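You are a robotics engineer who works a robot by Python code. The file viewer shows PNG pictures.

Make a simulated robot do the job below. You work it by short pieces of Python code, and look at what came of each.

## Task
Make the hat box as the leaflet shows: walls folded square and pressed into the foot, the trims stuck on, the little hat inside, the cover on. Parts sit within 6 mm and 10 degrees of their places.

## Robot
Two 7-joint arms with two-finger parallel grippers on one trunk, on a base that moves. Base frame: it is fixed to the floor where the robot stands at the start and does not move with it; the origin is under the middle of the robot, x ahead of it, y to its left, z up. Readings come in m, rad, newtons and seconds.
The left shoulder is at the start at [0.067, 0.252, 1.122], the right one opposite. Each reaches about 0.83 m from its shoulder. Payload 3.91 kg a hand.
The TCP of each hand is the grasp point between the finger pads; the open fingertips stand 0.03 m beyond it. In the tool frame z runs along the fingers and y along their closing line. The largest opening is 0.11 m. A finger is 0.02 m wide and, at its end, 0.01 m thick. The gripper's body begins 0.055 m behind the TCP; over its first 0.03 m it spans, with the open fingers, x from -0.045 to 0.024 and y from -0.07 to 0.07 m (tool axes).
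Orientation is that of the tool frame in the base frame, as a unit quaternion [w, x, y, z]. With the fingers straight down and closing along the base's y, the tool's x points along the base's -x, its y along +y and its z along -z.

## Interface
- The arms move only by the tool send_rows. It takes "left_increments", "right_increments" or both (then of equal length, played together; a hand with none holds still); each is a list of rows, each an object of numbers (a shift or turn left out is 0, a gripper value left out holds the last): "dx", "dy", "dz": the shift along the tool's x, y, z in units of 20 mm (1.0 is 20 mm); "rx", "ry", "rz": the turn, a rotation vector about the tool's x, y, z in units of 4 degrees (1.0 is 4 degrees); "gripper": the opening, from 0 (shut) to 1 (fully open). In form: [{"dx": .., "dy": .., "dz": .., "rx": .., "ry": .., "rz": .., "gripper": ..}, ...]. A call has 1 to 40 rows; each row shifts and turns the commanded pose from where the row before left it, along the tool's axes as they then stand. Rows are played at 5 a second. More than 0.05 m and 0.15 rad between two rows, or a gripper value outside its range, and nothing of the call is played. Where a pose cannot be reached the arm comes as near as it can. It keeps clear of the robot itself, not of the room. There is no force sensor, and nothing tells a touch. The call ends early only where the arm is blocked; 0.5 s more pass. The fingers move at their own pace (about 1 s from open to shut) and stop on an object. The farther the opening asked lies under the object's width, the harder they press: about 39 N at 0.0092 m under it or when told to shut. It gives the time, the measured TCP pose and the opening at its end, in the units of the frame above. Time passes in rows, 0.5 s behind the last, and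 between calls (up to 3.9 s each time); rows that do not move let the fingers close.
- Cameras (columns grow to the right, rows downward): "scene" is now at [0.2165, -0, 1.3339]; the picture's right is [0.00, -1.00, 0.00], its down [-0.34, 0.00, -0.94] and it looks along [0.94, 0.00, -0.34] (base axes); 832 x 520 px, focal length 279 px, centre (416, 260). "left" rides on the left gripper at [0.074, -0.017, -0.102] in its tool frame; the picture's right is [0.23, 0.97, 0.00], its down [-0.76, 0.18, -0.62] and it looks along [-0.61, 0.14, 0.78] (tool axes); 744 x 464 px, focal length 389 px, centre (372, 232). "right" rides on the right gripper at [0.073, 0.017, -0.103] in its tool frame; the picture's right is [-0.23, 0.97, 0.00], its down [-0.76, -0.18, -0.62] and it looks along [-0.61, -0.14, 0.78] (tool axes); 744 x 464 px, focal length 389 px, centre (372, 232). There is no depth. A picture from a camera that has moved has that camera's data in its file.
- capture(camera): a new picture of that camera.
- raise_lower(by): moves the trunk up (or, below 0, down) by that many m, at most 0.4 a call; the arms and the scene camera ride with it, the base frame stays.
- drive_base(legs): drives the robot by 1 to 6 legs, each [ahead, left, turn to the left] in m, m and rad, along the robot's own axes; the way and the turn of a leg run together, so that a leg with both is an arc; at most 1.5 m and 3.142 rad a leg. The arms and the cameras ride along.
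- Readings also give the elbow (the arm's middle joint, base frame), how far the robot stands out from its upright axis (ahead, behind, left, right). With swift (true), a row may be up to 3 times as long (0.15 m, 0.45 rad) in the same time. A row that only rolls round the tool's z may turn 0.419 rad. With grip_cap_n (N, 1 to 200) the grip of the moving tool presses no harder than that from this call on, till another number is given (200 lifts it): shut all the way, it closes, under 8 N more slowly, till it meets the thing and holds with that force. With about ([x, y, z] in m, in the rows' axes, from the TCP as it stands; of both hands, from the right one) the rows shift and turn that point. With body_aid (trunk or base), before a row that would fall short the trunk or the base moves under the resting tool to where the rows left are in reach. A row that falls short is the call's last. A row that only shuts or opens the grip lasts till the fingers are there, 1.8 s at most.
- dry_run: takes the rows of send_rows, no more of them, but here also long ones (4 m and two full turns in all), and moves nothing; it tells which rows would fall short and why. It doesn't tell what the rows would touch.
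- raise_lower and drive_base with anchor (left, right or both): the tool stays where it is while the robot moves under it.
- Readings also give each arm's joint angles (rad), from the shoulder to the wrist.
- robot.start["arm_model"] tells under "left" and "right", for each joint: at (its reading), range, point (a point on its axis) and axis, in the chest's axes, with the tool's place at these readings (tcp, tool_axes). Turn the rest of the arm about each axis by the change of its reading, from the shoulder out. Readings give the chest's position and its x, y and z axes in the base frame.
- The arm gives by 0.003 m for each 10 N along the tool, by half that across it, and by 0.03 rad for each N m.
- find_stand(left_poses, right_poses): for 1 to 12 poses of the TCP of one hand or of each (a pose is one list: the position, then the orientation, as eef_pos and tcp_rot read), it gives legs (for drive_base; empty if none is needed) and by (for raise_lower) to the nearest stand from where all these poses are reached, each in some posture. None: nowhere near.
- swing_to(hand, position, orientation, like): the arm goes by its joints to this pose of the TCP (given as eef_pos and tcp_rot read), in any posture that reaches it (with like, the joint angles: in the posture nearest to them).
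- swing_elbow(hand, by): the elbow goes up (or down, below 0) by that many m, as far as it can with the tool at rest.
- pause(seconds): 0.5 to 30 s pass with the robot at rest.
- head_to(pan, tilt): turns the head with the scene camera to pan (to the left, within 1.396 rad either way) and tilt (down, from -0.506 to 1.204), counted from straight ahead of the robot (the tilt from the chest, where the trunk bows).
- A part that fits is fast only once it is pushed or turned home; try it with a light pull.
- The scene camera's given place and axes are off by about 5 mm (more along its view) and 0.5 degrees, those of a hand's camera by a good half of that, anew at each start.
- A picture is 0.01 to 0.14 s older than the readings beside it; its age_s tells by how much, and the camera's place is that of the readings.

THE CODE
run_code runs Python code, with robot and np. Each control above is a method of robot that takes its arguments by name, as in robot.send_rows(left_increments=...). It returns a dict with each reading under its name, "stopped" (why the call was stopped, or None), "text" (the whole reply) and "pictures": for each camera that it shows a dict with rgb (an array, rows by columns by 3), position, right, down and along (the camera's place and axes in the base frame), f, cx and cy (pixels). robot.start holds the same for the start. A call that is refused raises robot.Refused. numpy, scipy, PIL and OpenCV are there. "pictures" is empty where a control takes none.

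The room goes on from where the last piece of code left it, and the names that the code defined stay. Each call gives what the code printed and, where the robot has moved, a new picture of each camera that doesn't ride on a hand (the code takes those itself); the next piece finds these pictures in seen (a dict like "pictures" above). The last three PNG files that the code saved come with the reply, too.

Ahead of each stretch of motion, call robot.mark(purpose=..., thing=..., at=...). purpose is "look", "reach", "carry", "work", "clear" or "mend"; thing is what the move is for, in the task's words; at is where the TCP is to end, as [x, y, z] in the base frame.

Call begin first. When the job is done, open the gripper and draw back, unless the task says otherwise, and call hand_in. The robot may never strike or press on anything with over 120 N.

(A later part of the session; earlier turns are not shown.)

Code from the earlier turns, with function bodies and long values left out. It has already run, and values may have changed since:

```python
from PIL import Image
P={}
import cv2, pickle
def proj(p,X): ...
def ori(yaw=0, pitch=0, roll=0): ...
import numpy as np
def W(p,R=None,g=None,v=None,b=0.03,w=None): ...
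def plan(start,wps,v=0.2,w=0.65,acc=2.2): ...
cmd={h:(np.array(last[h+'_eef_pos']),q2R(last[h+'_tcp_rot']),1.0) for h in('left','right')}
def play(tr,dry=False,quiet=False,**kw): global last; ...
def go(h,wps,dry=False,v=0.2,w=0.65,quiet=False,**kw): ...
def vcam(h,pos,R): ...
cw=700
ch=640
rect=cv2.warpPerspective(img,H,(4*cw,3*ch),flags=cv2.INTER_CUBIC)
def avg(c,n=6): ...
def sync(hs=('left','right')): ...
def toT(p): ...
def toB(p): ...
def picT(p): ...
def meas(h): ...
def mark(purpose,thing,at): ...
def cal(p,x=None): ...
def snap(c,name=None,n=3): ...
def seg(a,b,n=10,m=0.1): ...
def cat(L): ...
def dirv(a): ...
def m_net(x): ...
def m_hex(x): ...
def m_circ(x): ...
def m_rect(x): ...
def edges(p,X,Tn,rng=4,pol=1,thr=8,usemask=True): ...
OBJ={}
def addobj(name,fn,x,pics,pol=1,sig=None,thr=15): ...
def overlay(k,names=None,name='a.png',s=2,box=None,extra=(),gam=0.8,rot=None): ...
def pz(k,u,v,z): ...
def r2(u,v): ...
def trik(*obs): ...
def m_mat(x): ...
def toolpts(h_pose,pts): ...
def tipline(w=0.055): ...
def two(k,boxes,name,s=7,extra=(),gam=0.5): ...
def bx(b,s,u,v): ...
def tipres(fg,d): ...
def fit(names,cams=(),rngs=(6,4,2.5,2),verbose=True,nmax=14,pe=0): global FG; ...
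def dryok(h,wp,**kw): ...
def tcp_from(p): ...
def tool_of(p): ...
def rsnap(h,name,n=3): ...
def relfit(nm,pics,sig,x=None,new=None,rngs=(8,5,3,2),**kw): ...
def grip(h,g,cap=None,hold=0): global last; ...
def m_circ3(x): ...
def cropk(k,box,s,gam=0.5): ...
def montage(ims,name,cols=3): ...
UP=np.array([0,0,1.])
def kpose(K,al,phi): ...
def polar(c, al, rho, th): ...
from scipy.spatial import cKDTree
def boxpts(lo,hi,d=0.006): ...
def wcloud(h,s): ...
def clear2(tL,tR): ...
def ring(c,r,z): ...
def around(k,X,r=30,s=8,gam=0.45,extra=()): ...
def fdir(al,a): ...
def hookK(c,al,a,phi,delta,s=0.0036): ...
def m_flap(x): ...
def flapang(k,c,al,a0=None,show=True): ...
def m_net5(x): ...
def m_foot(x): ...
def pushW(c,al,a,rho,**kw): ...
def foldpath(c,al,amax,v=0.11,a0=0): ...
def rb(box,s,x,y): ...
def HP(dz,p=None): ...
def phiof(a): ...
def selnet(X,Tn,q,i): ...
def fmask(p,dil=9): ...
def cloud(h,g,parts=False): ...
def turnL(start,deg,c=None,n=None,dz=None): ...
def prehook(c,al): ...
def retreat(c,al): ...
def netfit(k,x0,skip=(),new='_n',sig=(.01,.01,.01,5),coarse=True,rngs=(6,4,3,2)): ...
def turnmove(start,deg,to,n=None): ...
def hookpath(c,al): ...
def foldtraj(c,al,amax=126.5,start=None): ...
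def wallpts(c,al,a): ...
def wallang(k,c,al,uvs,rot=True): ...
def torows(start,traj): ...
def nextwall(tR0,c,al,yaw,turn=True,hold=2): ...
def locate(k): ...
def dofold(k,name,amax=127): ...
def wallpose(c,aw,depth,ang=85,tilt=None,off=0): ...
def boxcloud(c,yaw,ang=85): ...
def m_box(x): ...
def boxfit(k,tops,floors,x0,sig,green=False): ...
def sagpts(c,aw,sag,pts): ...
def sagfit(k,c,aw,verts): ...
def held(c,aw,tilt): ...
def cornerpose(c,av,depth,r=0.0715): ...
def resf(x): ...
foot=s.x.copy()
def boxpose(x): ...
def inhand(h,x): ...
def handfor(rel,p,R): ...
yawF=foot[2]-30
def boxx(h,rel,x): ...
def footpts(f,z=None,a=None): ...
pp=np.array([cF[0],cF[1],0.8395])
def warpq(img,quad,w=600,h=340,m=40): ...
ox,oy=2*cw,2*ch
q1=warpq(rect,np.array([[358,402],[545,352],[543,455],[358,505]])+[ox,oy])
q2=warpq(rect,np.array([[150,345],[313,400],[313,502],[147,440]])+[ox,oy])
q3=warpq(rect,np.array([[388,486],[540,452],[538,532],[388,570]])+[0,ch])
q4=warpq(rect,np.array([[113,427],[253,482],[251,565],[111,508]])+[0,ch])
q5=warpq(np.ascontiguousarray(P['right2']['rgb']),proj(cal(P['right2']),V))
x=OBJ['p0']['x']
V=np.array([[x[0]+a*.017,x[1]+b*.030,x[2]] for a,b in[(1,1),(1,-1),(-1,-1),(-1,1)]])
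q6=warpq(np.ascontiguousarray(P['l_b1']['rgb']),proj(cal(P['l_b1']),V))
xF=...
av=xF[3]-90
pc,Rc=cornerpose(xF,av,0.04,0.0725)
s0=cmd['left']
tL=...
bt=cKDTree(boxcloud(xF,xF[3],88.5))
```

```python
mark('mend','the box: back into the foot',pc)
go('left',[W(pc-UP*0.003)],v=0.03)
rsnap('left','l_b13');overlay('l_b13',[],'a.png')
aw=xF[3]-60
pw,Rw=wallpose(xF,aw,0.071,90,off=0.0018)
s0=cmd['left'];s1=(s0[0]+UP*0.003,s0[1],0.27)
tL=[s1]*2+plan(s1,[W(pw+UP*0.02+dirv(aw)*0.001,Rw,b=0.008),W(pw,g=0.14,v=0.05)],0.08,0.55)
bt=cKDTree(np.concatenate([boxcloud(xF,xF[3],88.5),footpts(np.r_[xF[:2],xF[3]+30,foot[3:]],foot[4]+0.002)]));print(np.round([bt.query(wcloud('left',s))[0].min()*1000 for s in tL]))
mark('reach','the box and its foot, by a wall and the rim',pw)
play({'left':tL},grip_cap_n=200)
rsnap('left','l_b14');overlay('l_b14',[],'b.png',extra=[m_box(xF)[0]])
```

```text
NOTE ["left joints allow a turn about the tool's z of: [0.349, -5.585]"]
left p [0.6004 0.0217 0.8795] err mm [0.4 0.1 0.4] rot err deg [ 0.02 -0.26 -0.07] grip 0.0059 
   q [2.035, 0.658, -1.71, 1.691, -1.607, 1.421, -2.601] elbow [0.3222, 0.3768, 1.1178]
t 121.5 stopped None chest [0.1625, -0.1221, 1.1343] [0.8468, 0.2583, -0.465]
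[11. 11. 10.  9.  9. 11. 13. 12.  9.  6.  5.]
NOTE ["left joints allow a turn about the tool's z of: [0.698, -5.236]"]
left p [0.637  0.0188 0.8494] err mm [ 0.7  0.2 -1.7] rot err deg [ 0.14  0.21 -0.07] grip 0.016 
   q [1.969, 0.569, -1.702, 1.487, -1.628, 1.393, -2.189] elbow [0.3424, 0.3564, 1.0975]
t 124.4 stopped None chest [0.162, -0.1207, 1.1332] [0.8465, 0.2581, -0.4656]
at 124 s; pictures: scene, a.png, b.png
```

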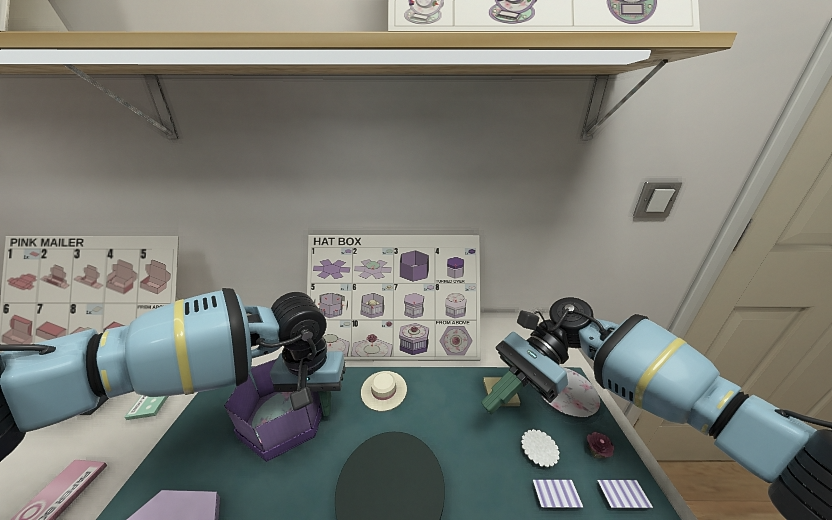

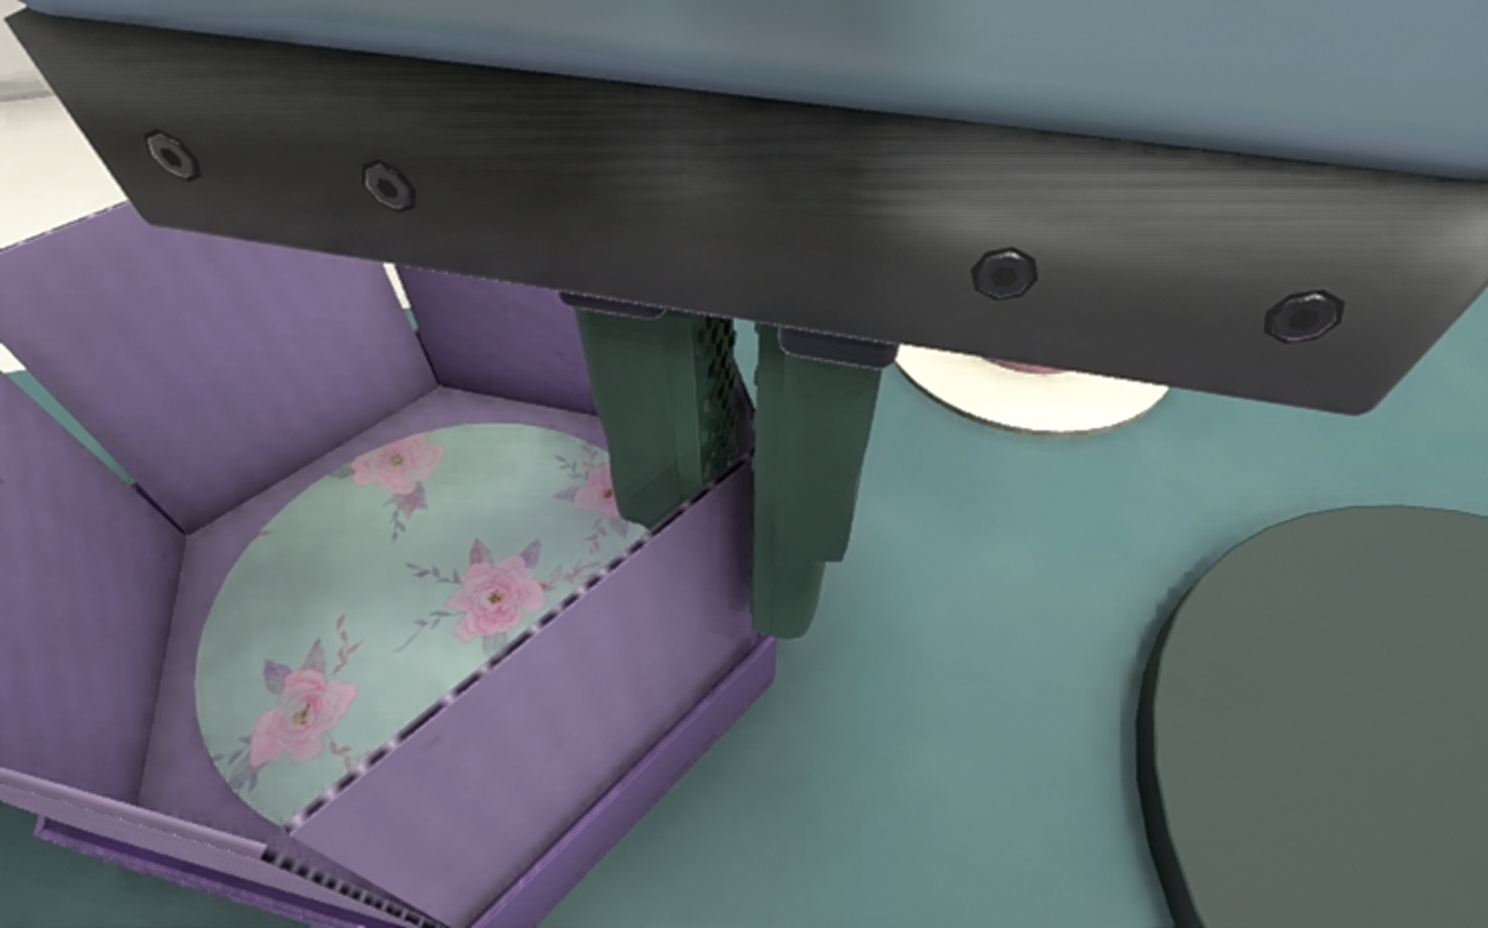

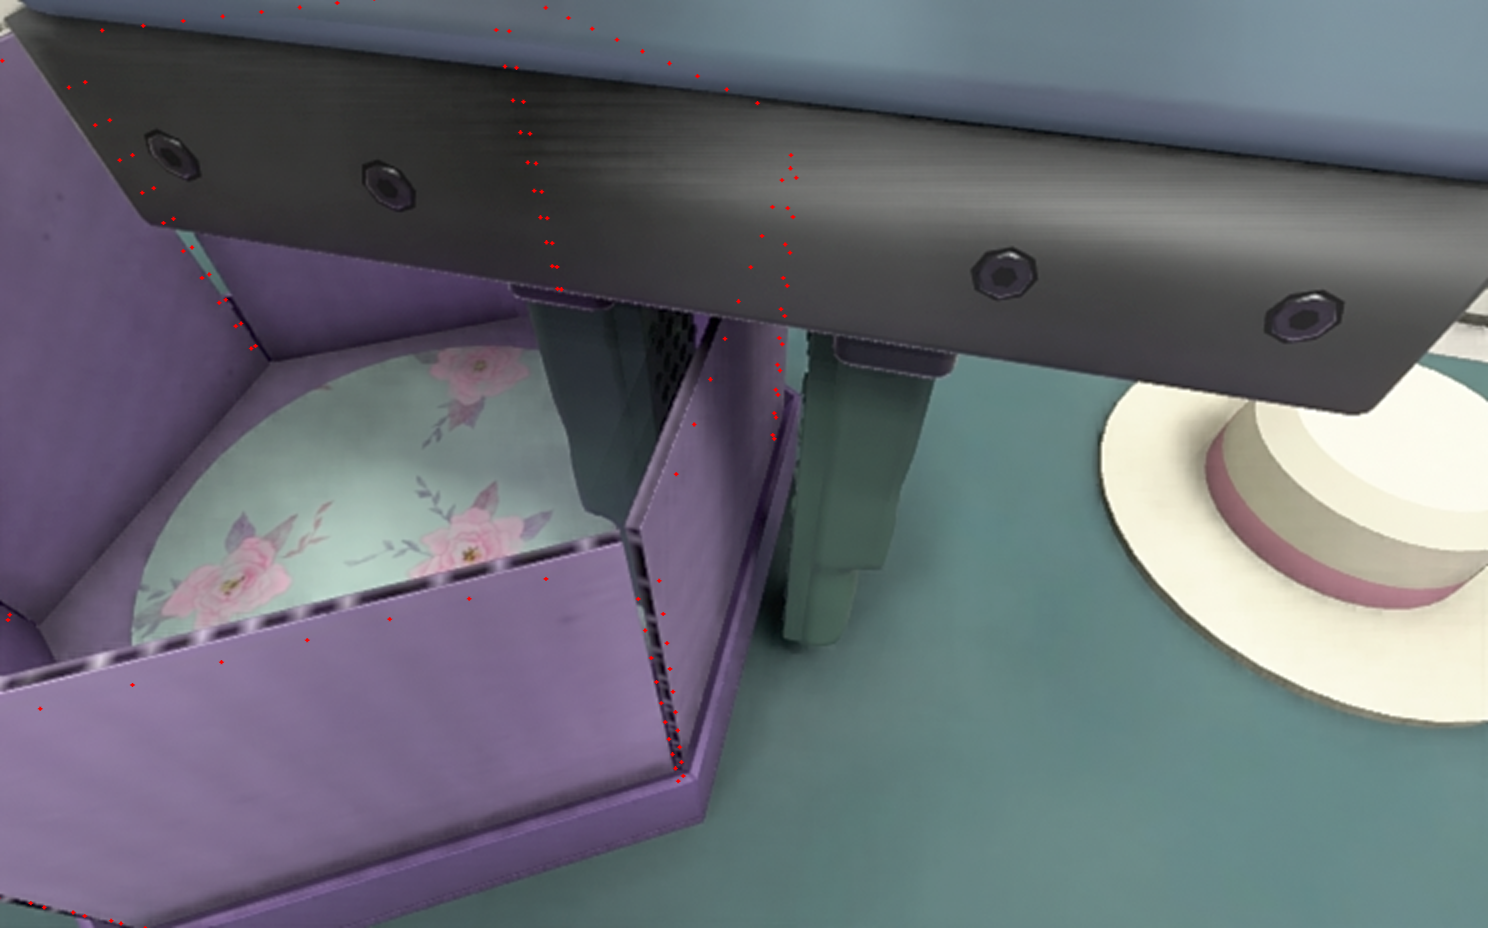

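```python
import inspect
snap('scene','s_c0');rsnap('left','l_c0')
overlay('s_c0',[],name='a.png',s=2)
overlay('l_c0',[],name='b.png',s=2)
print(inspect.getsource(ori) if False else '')
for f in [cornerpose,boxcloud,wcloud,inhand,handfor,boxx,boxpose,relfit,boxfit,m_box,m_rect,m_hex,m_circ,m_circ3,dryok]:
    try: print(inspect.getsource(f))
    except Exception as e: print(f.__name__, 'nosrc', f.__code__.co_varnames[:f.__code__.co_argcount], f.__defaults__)
print({k:np.round(v['x'],4) for k,v in OBJ.items()})
```

```text
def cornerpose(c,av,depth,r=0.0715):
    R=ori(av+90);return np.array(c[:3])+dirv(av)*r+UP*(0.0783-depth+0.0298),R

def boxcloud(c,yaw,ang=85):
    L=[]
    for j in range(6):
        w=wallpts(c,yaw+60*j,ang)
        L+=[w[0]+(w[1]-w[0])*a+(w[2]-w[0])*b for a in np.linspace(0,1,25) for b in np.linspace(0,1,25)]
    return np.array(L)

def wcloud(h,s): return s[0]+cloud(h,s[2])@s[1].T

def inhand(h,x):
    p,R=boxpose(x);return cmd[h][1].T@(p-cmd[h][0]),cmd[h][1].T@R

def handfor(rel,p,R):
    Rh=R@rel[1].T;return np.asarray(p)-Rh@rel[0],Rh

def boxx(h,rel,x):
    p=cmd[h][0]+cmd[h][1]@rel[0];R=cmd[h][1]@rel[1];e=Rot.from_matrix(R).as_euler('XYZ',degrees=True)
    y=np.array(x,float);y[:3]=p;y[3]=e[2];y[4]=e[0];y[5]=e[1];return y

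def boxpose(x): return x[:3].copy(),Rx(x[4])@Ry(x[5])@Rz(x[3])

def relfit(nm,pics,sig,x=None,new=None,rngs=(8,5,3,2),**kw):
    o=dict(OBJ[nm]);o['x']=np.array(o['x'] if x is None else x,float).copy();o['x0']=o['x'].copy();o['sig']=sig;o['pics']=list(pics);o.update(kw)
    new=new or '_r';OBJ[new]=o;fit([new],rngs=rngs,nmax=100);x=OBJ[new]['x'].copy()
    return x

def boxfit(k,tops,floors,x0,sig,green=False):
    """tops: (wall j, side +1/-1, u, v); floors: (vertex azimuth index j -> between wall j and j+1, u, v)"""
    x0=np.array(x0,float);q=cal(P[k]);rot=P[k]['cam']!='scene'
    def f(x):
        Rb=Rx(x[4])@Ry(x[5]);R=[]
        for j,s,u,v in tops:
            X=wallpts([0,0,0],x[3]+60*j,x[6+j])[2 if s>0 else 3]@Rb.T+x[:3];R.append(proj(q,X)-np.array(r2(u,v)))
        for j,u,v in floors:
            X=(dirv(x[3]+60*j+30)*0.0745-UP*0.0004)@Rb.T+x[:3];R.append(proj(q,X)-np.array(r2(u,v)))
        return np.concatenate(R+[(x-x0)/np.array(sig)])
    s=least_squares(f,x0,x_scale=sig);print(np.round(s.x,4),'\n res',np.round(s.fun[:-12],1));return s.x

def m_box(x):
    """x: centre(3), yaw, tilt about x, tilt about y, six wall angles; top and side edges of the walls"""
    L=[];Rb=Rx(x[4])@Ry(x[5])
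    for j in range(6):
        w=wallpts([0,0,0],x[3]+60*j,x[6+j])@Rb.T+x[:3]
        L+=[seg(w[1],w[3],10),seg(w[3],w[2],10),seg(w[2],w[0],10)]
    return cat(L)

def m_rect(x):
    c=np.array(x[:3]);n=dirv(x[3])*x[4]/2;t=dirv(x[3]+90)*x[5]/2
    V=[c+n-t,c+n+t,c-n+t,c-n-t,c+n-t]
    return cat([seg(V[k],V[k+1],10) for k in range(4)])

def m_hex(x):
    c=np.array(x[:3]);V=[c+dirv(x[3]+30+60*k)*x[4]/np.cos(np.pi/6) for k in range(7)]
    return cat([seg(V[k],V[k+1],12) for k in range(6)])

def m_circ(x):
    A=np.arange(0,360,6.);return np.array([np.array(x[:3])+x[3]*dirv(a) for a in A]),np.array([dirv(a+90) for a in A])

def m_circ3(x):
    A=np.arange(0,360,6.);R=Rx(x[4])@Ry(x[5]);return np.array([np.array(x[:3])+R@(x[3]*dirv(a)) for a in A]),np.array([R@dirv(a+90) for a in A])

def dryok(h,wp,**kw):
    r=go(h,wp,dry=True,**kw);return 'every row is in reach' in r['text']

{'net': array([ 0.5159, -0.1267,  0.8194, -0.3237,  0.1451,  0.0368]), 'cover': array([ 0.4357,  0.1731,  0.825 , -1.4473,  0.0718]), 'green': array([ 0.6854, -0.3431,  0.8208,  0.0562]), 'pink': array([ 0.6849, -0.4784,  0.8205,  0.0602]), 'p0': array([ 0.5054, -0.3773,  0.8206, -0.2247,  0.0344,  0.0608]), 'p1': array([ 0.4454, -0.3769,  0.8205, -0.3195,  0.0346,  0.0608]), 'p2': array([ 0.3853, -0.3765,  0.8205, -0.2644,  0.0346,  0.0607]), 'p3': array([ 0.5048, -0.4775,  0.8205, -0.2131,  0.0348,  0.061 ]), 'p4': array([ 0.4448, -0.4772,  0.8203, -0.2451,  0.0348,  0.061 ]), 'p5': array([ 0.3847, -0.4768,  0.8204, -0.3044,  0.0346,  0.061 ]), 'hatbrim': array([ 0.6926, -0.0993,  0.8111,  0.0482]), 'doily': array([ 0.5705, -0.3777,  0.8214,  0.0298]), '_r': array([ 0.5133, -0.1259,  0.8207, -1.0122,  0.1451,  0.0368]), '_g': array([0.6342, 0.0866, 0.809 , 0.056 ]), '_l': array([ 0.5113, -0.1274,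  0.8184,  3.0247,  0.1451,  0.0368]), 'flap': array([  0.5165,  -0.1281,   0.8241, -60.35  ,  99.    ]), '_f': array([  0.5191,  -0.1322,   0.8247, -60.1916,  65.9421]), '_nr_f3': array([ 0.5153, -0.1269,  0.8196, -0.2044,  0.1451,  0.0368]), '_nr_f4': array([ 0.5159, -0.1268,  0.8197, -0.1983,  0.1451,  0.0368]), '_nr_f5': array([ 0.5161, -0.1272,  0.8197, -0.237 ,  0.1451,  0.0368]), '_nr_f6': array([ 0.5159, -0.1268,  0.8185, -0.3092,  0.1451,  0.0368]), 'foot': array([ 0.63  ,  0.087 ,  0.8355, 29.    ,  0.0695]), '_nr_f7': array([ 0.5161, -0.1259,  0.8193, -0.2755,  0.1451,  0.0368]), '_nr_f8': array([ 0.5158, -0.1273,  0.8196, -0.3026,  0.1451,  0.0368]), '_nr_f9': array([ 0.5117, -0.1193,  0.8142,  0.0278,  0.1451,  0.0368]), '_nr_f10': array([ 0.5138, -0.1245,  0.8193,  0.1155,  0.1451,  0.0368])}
at 124 s; pictures: a.png, b.png
```

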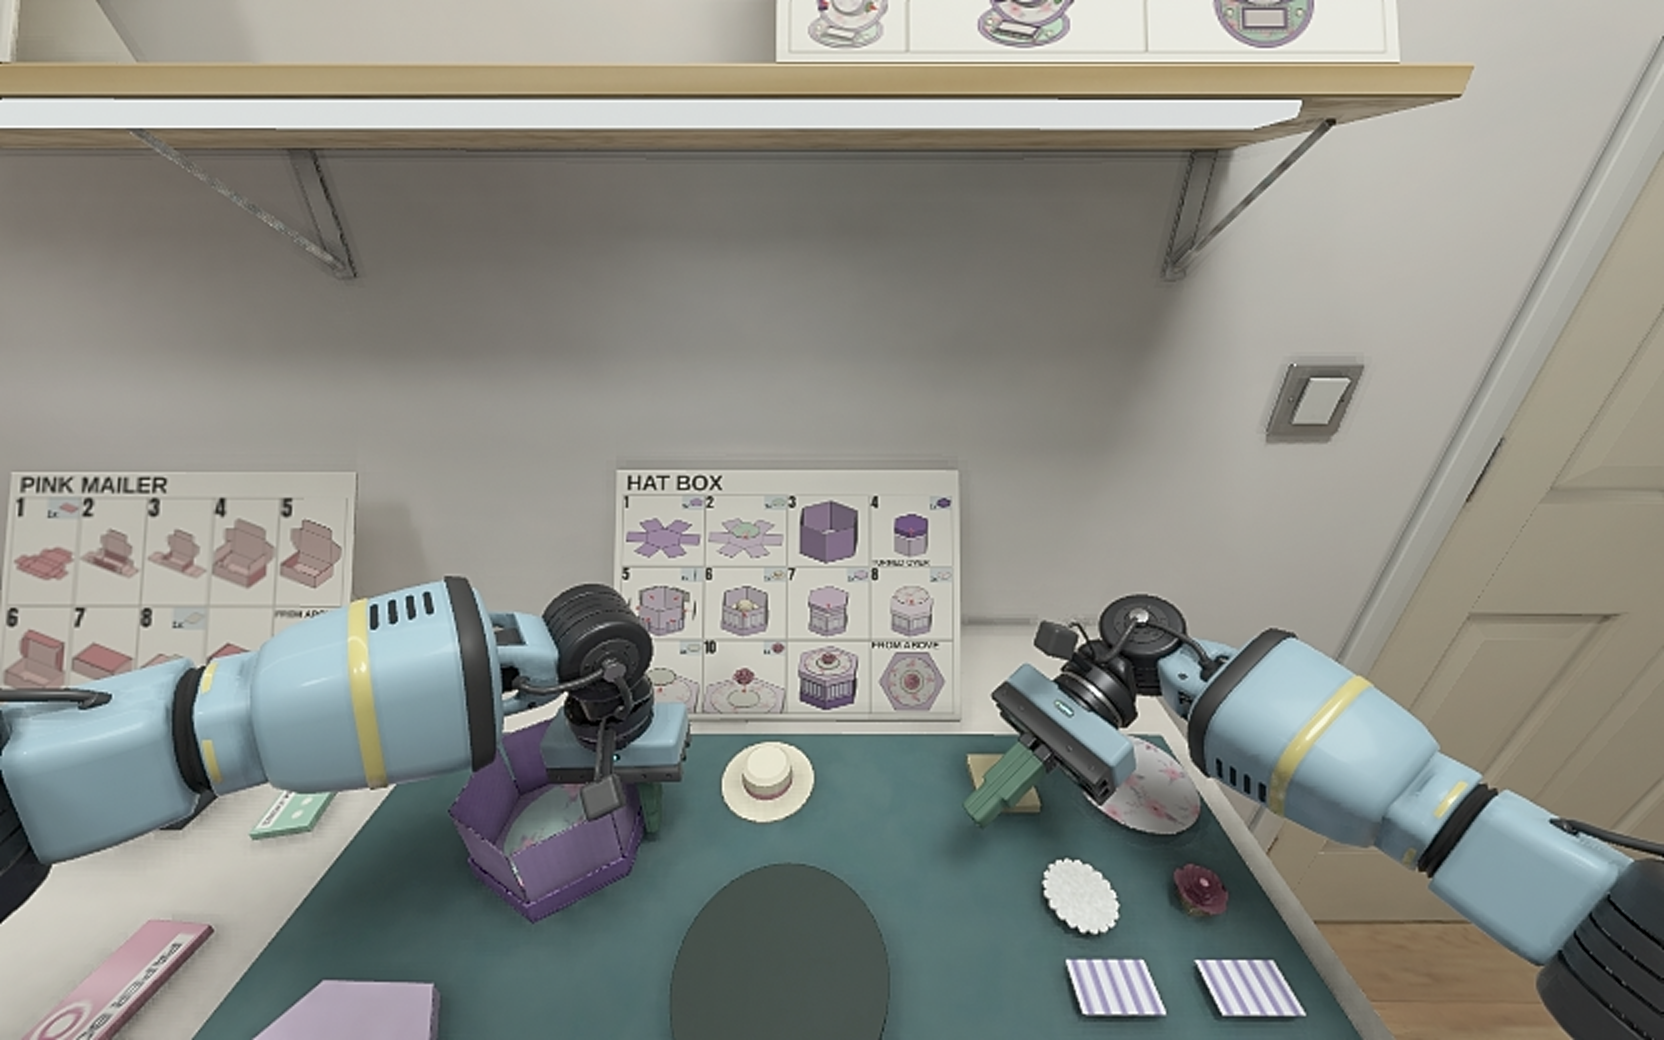

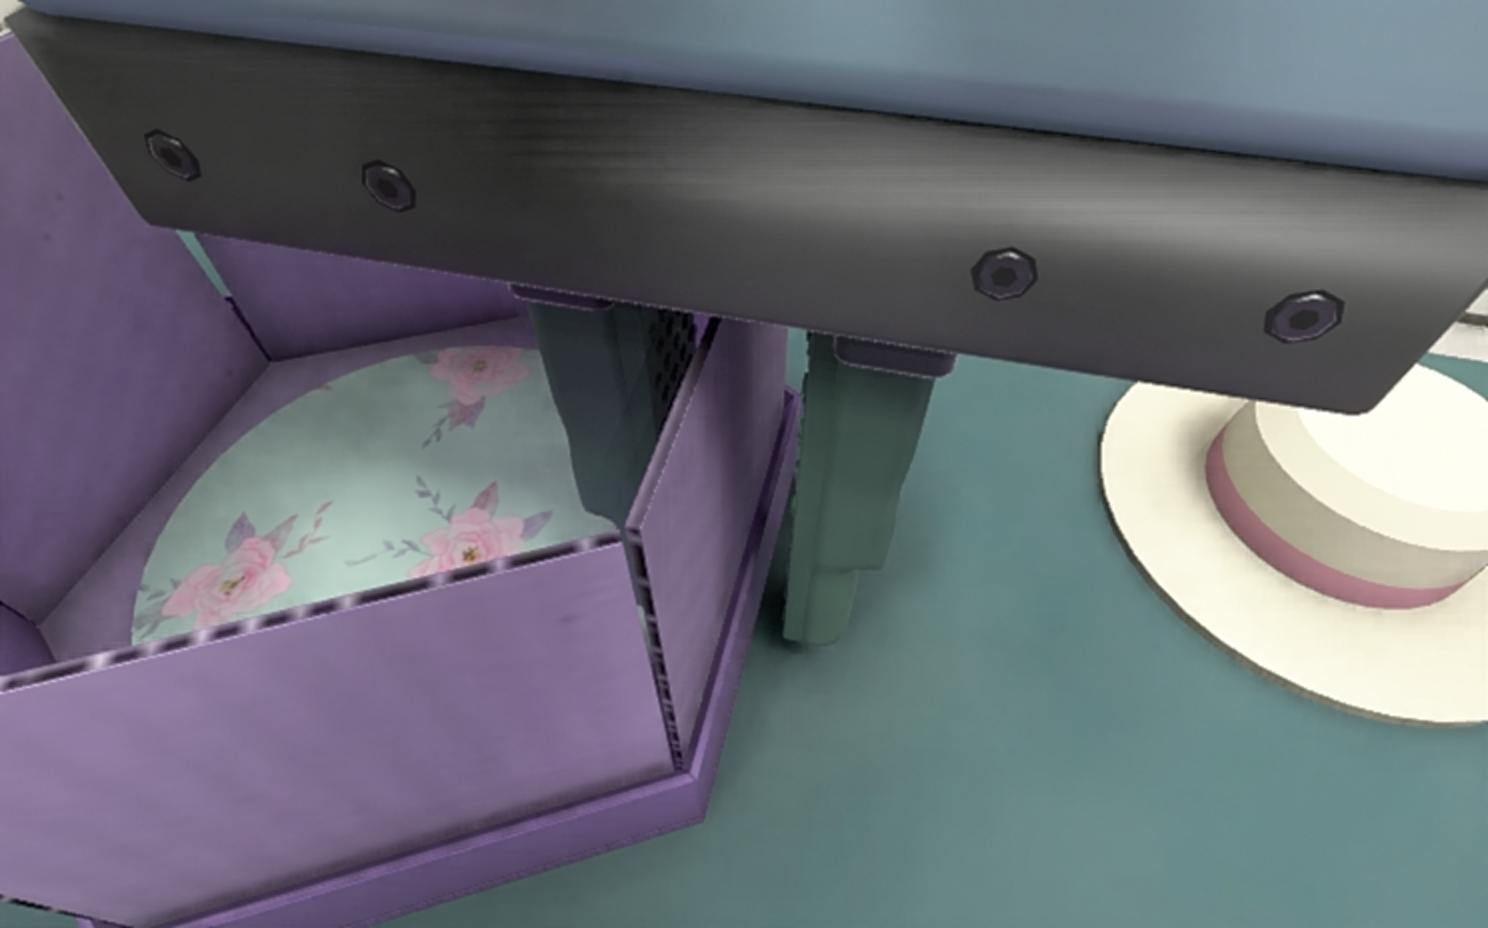

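```python
Image.fromarray(rect).resize((rect.shape[1]*2//3,rect.shape[0]*2//3)).save('a.png')
print(rect.shape)
a=rect[0:2*ch,2*cw:4*cw] if True else None
Image.fromarray(a).save('b.png')
```

```text
(1920, 2800, 3)
at 124 s; pictures: a.png, b.png
```

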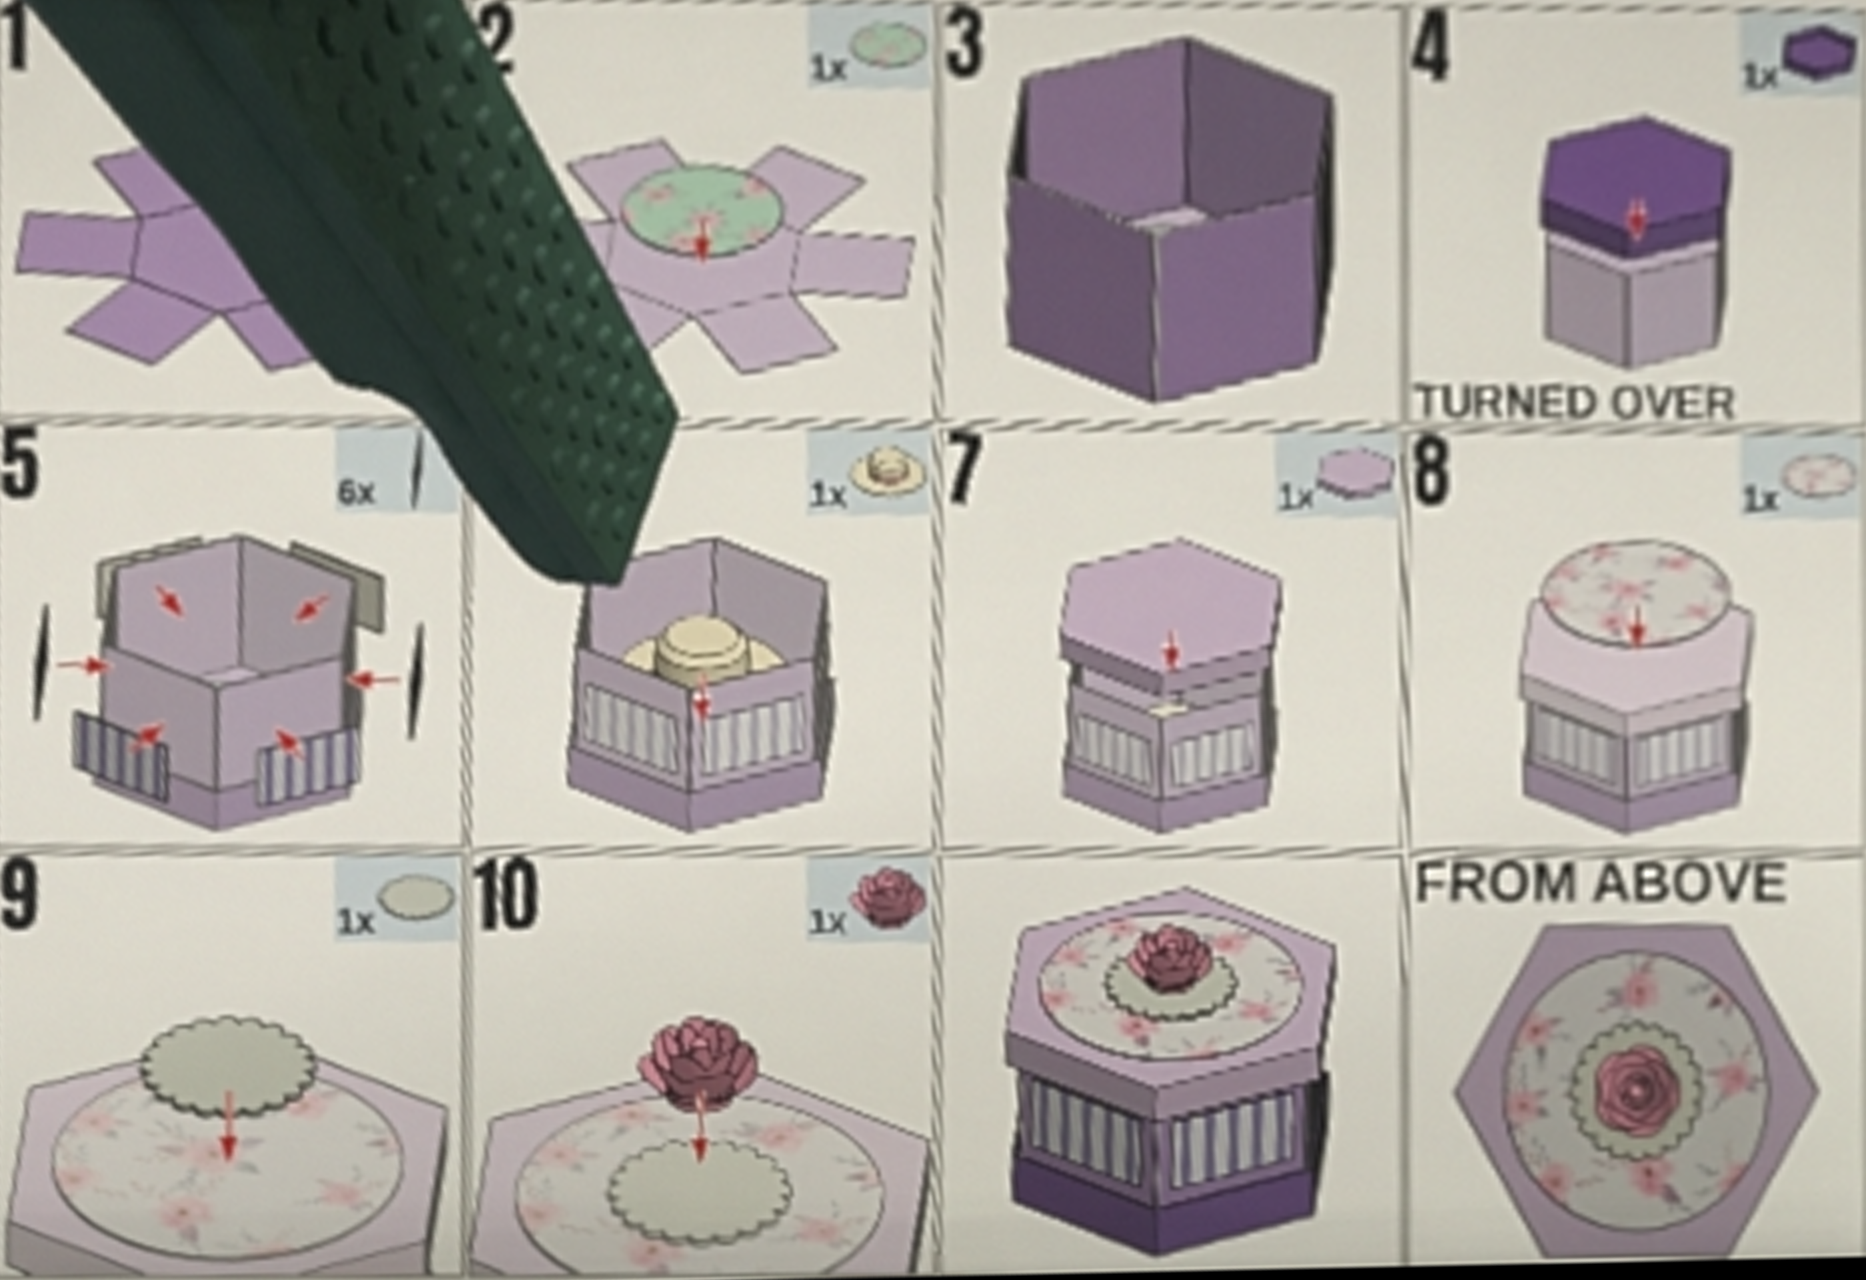

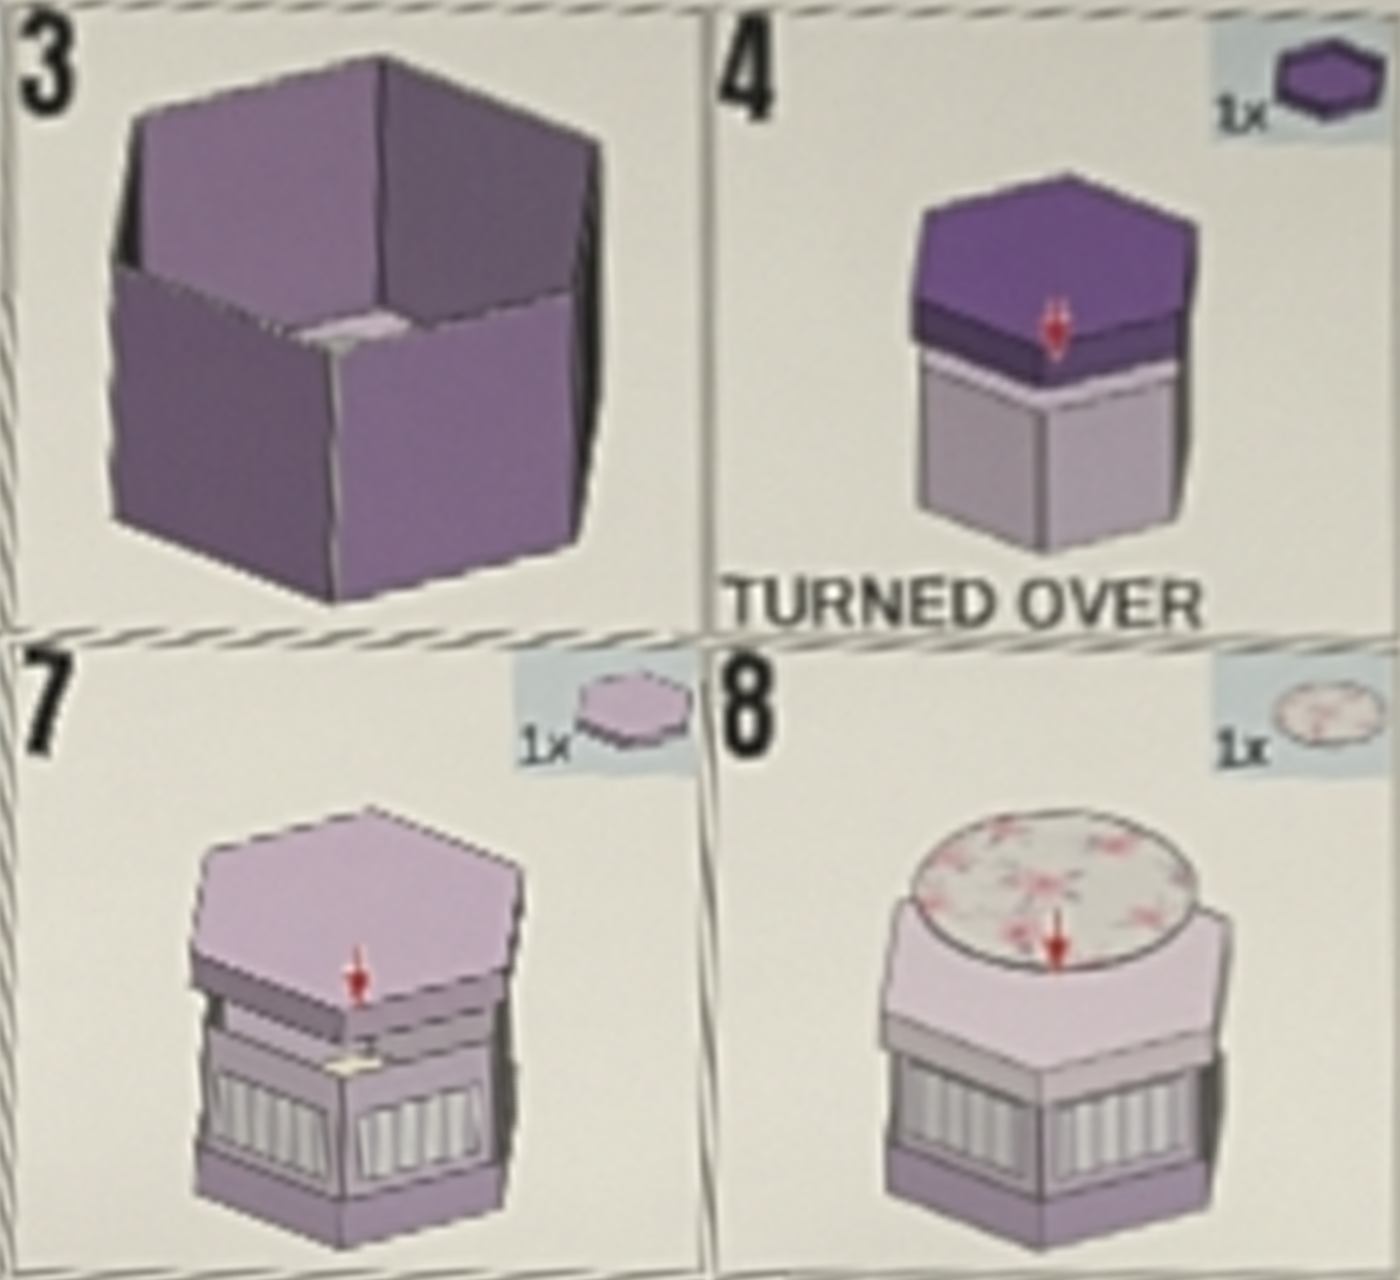

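```python
PL=np.array([0.5157,-0.127,0.8183])
mark('reach','hat box in its foot',cmd['left'][0])
grip('left',0,cap=18,hold=2)
rsnap('left','l_c1')
p,R,g=cmd['left']
mark('carry','hat box in its foot',PL+dirv(-60)*0.0667+UP*0.042)
go('left',[W(p+UP*0.026)],v=0.08)
rsnap('left','l_c2');snap('scene','s_c2')
overlay('l_c1',[],name='a.png',s=2);overlay('l_c2',[],name='b.png',s=2)
overlay('s_c2',[],name='c.png',s=5,box=(200,330,460,500))
```

```text
left grip 0.0034 t 125.5 None
NOTE ["left joints allow a turn about the tool's z of: [0.698, -5.061]"]
left p [0.6367 0.0192 0.8744] err mm [ 0.4  0.6 -2.7] rot err deg [ 0.03  0.23 -0.18] grip 0.0034 
   q [2.005, 0.579, -1.681, 1.508, -1.602, 1.435, -2.183] elbow [0.3425, 0.362, 1.1092]
t 126.7 stopped None chest [0.162, -0.1207, 1.1332] [0.8465, 0.2581, -0.4656]
at 127 s; pictures: scene, a.png, b.png, c.png
```

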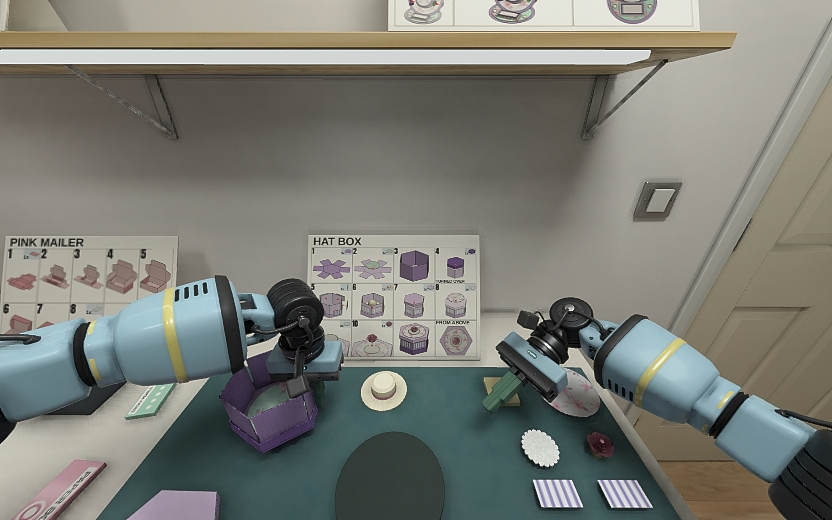

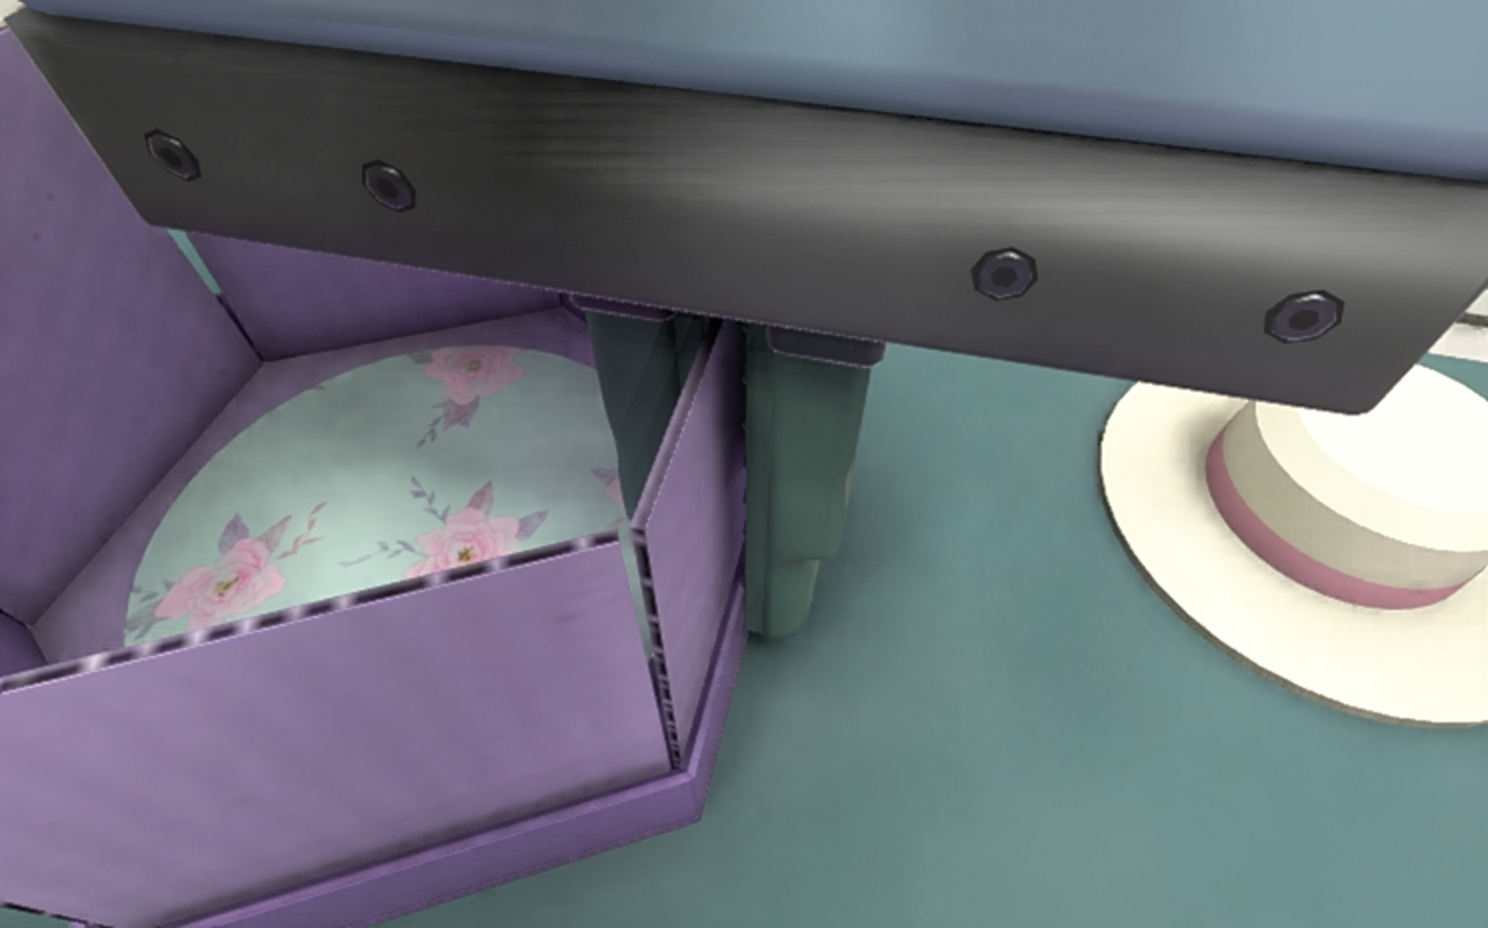

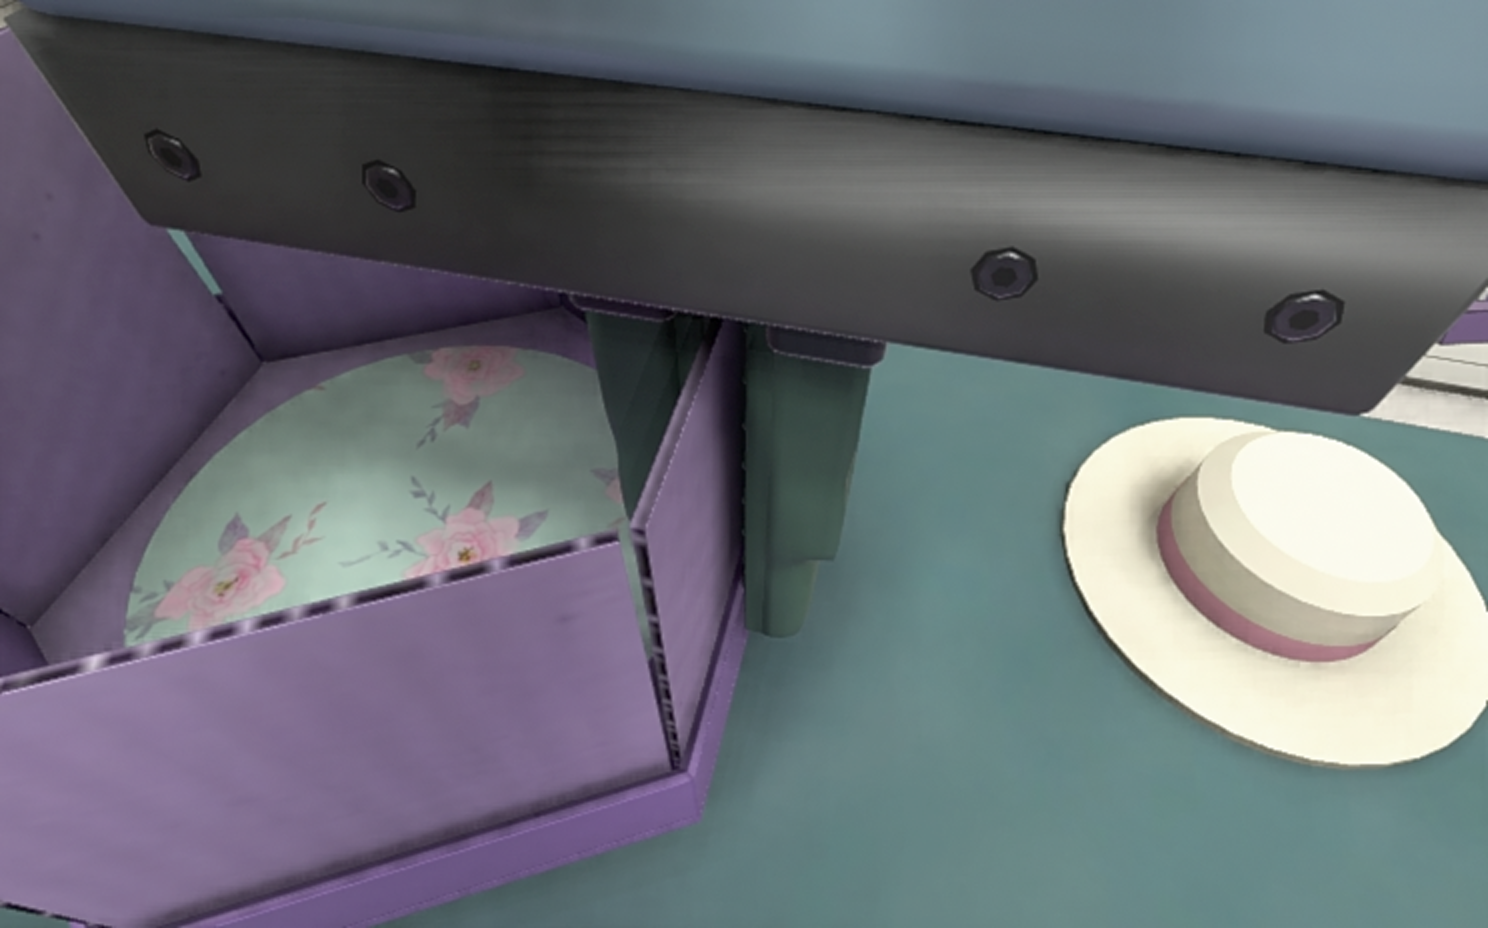

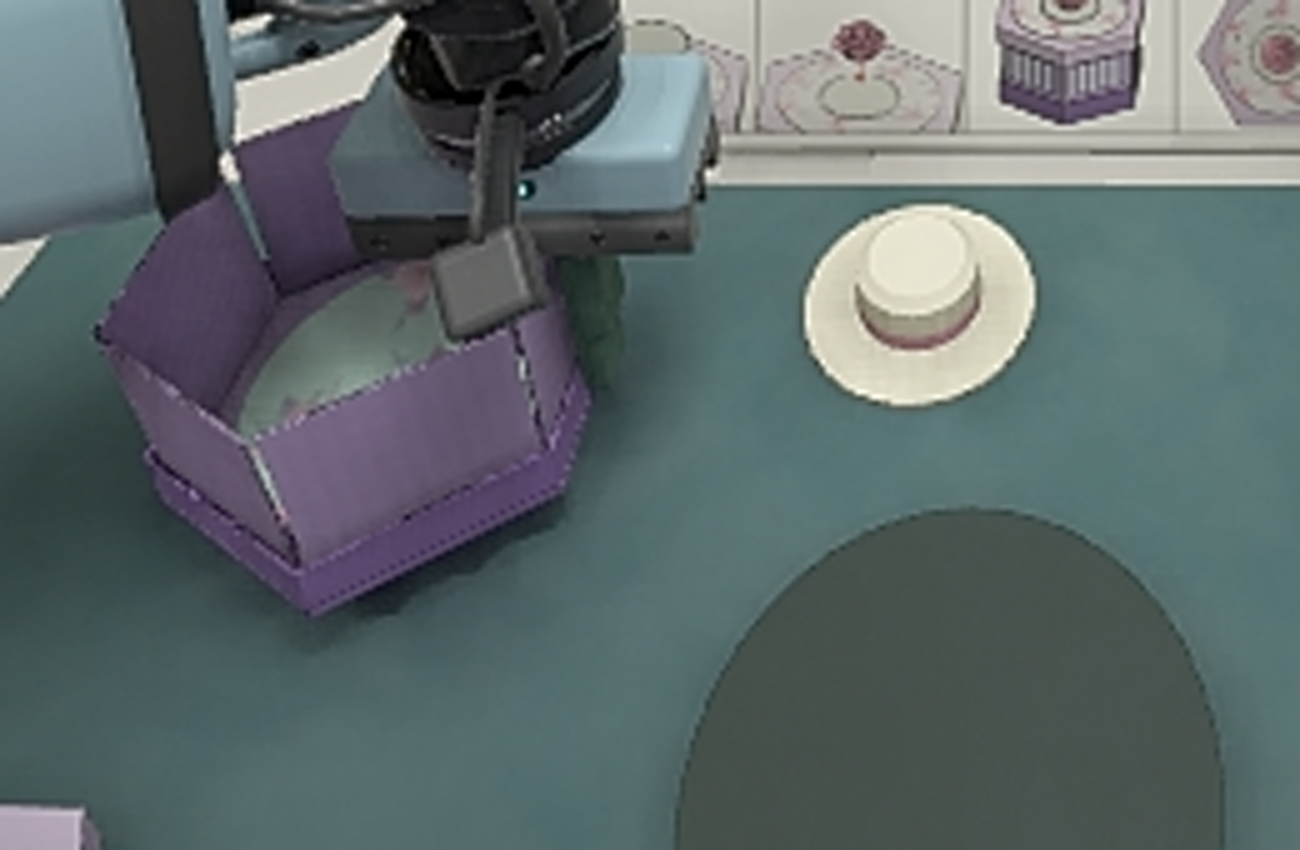

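```python
ST=-60.
pS=PL+dirv(ST)*0.0667;RS=ori(ST+90)
p1=pS.copy();p1[2]=0.877;p2=pS.copy();p2[2]=0.8600
tL=plan(cmd['left'],[W(p1,RS,b=0.012),W(p2,RS,v=0.05)],0.2,0.65)
print(len(tL),clear2(tL,[cmd['right']]))
r=play({'left':tL},dry=True)
if 'every row is in reach' in r['text'] and clear2(tL,[cmd['right']]).min()>=20:
    mark('carry','hat box in its foot',p2)
    play({'left':tL})
    rsnap('left','l_c3');snap('scene','s_c3');rsnap('right','r_c3')
    overlay('l_c3',[],name='a.png',s=2);overlay('r_c3',[],name='b.png',s=2)
    overlay('s_c3',[],name='c.png',s=5,box=(280,330,540,520))
```

```text
10 [228 204 171 139 109  83  62  54  51  50]
10 rows; dry: every row is in reach
NOTE ["left joints allow a turn about the tool's z of: [1.745, -4.189]"]
left p [ 0.5492 -0.1848  0.8592] err mm [ 0.1 -0.1 -0.8] rot err deg [ 0.    0.   -0.12] grip 0.0034 
   q [1.974, 0.154, -1.707, 1.546, -1.646, 1.422, -1.215] elbow [0.4146, 0.2442, 1.0959]
t 129.0 stopped None chest [0.1622, -0.1229, 1.1362] [0.8475, 0.2584, -0.4636]
at 129 s; pictures: scene, a.png, b.png, c.png
```

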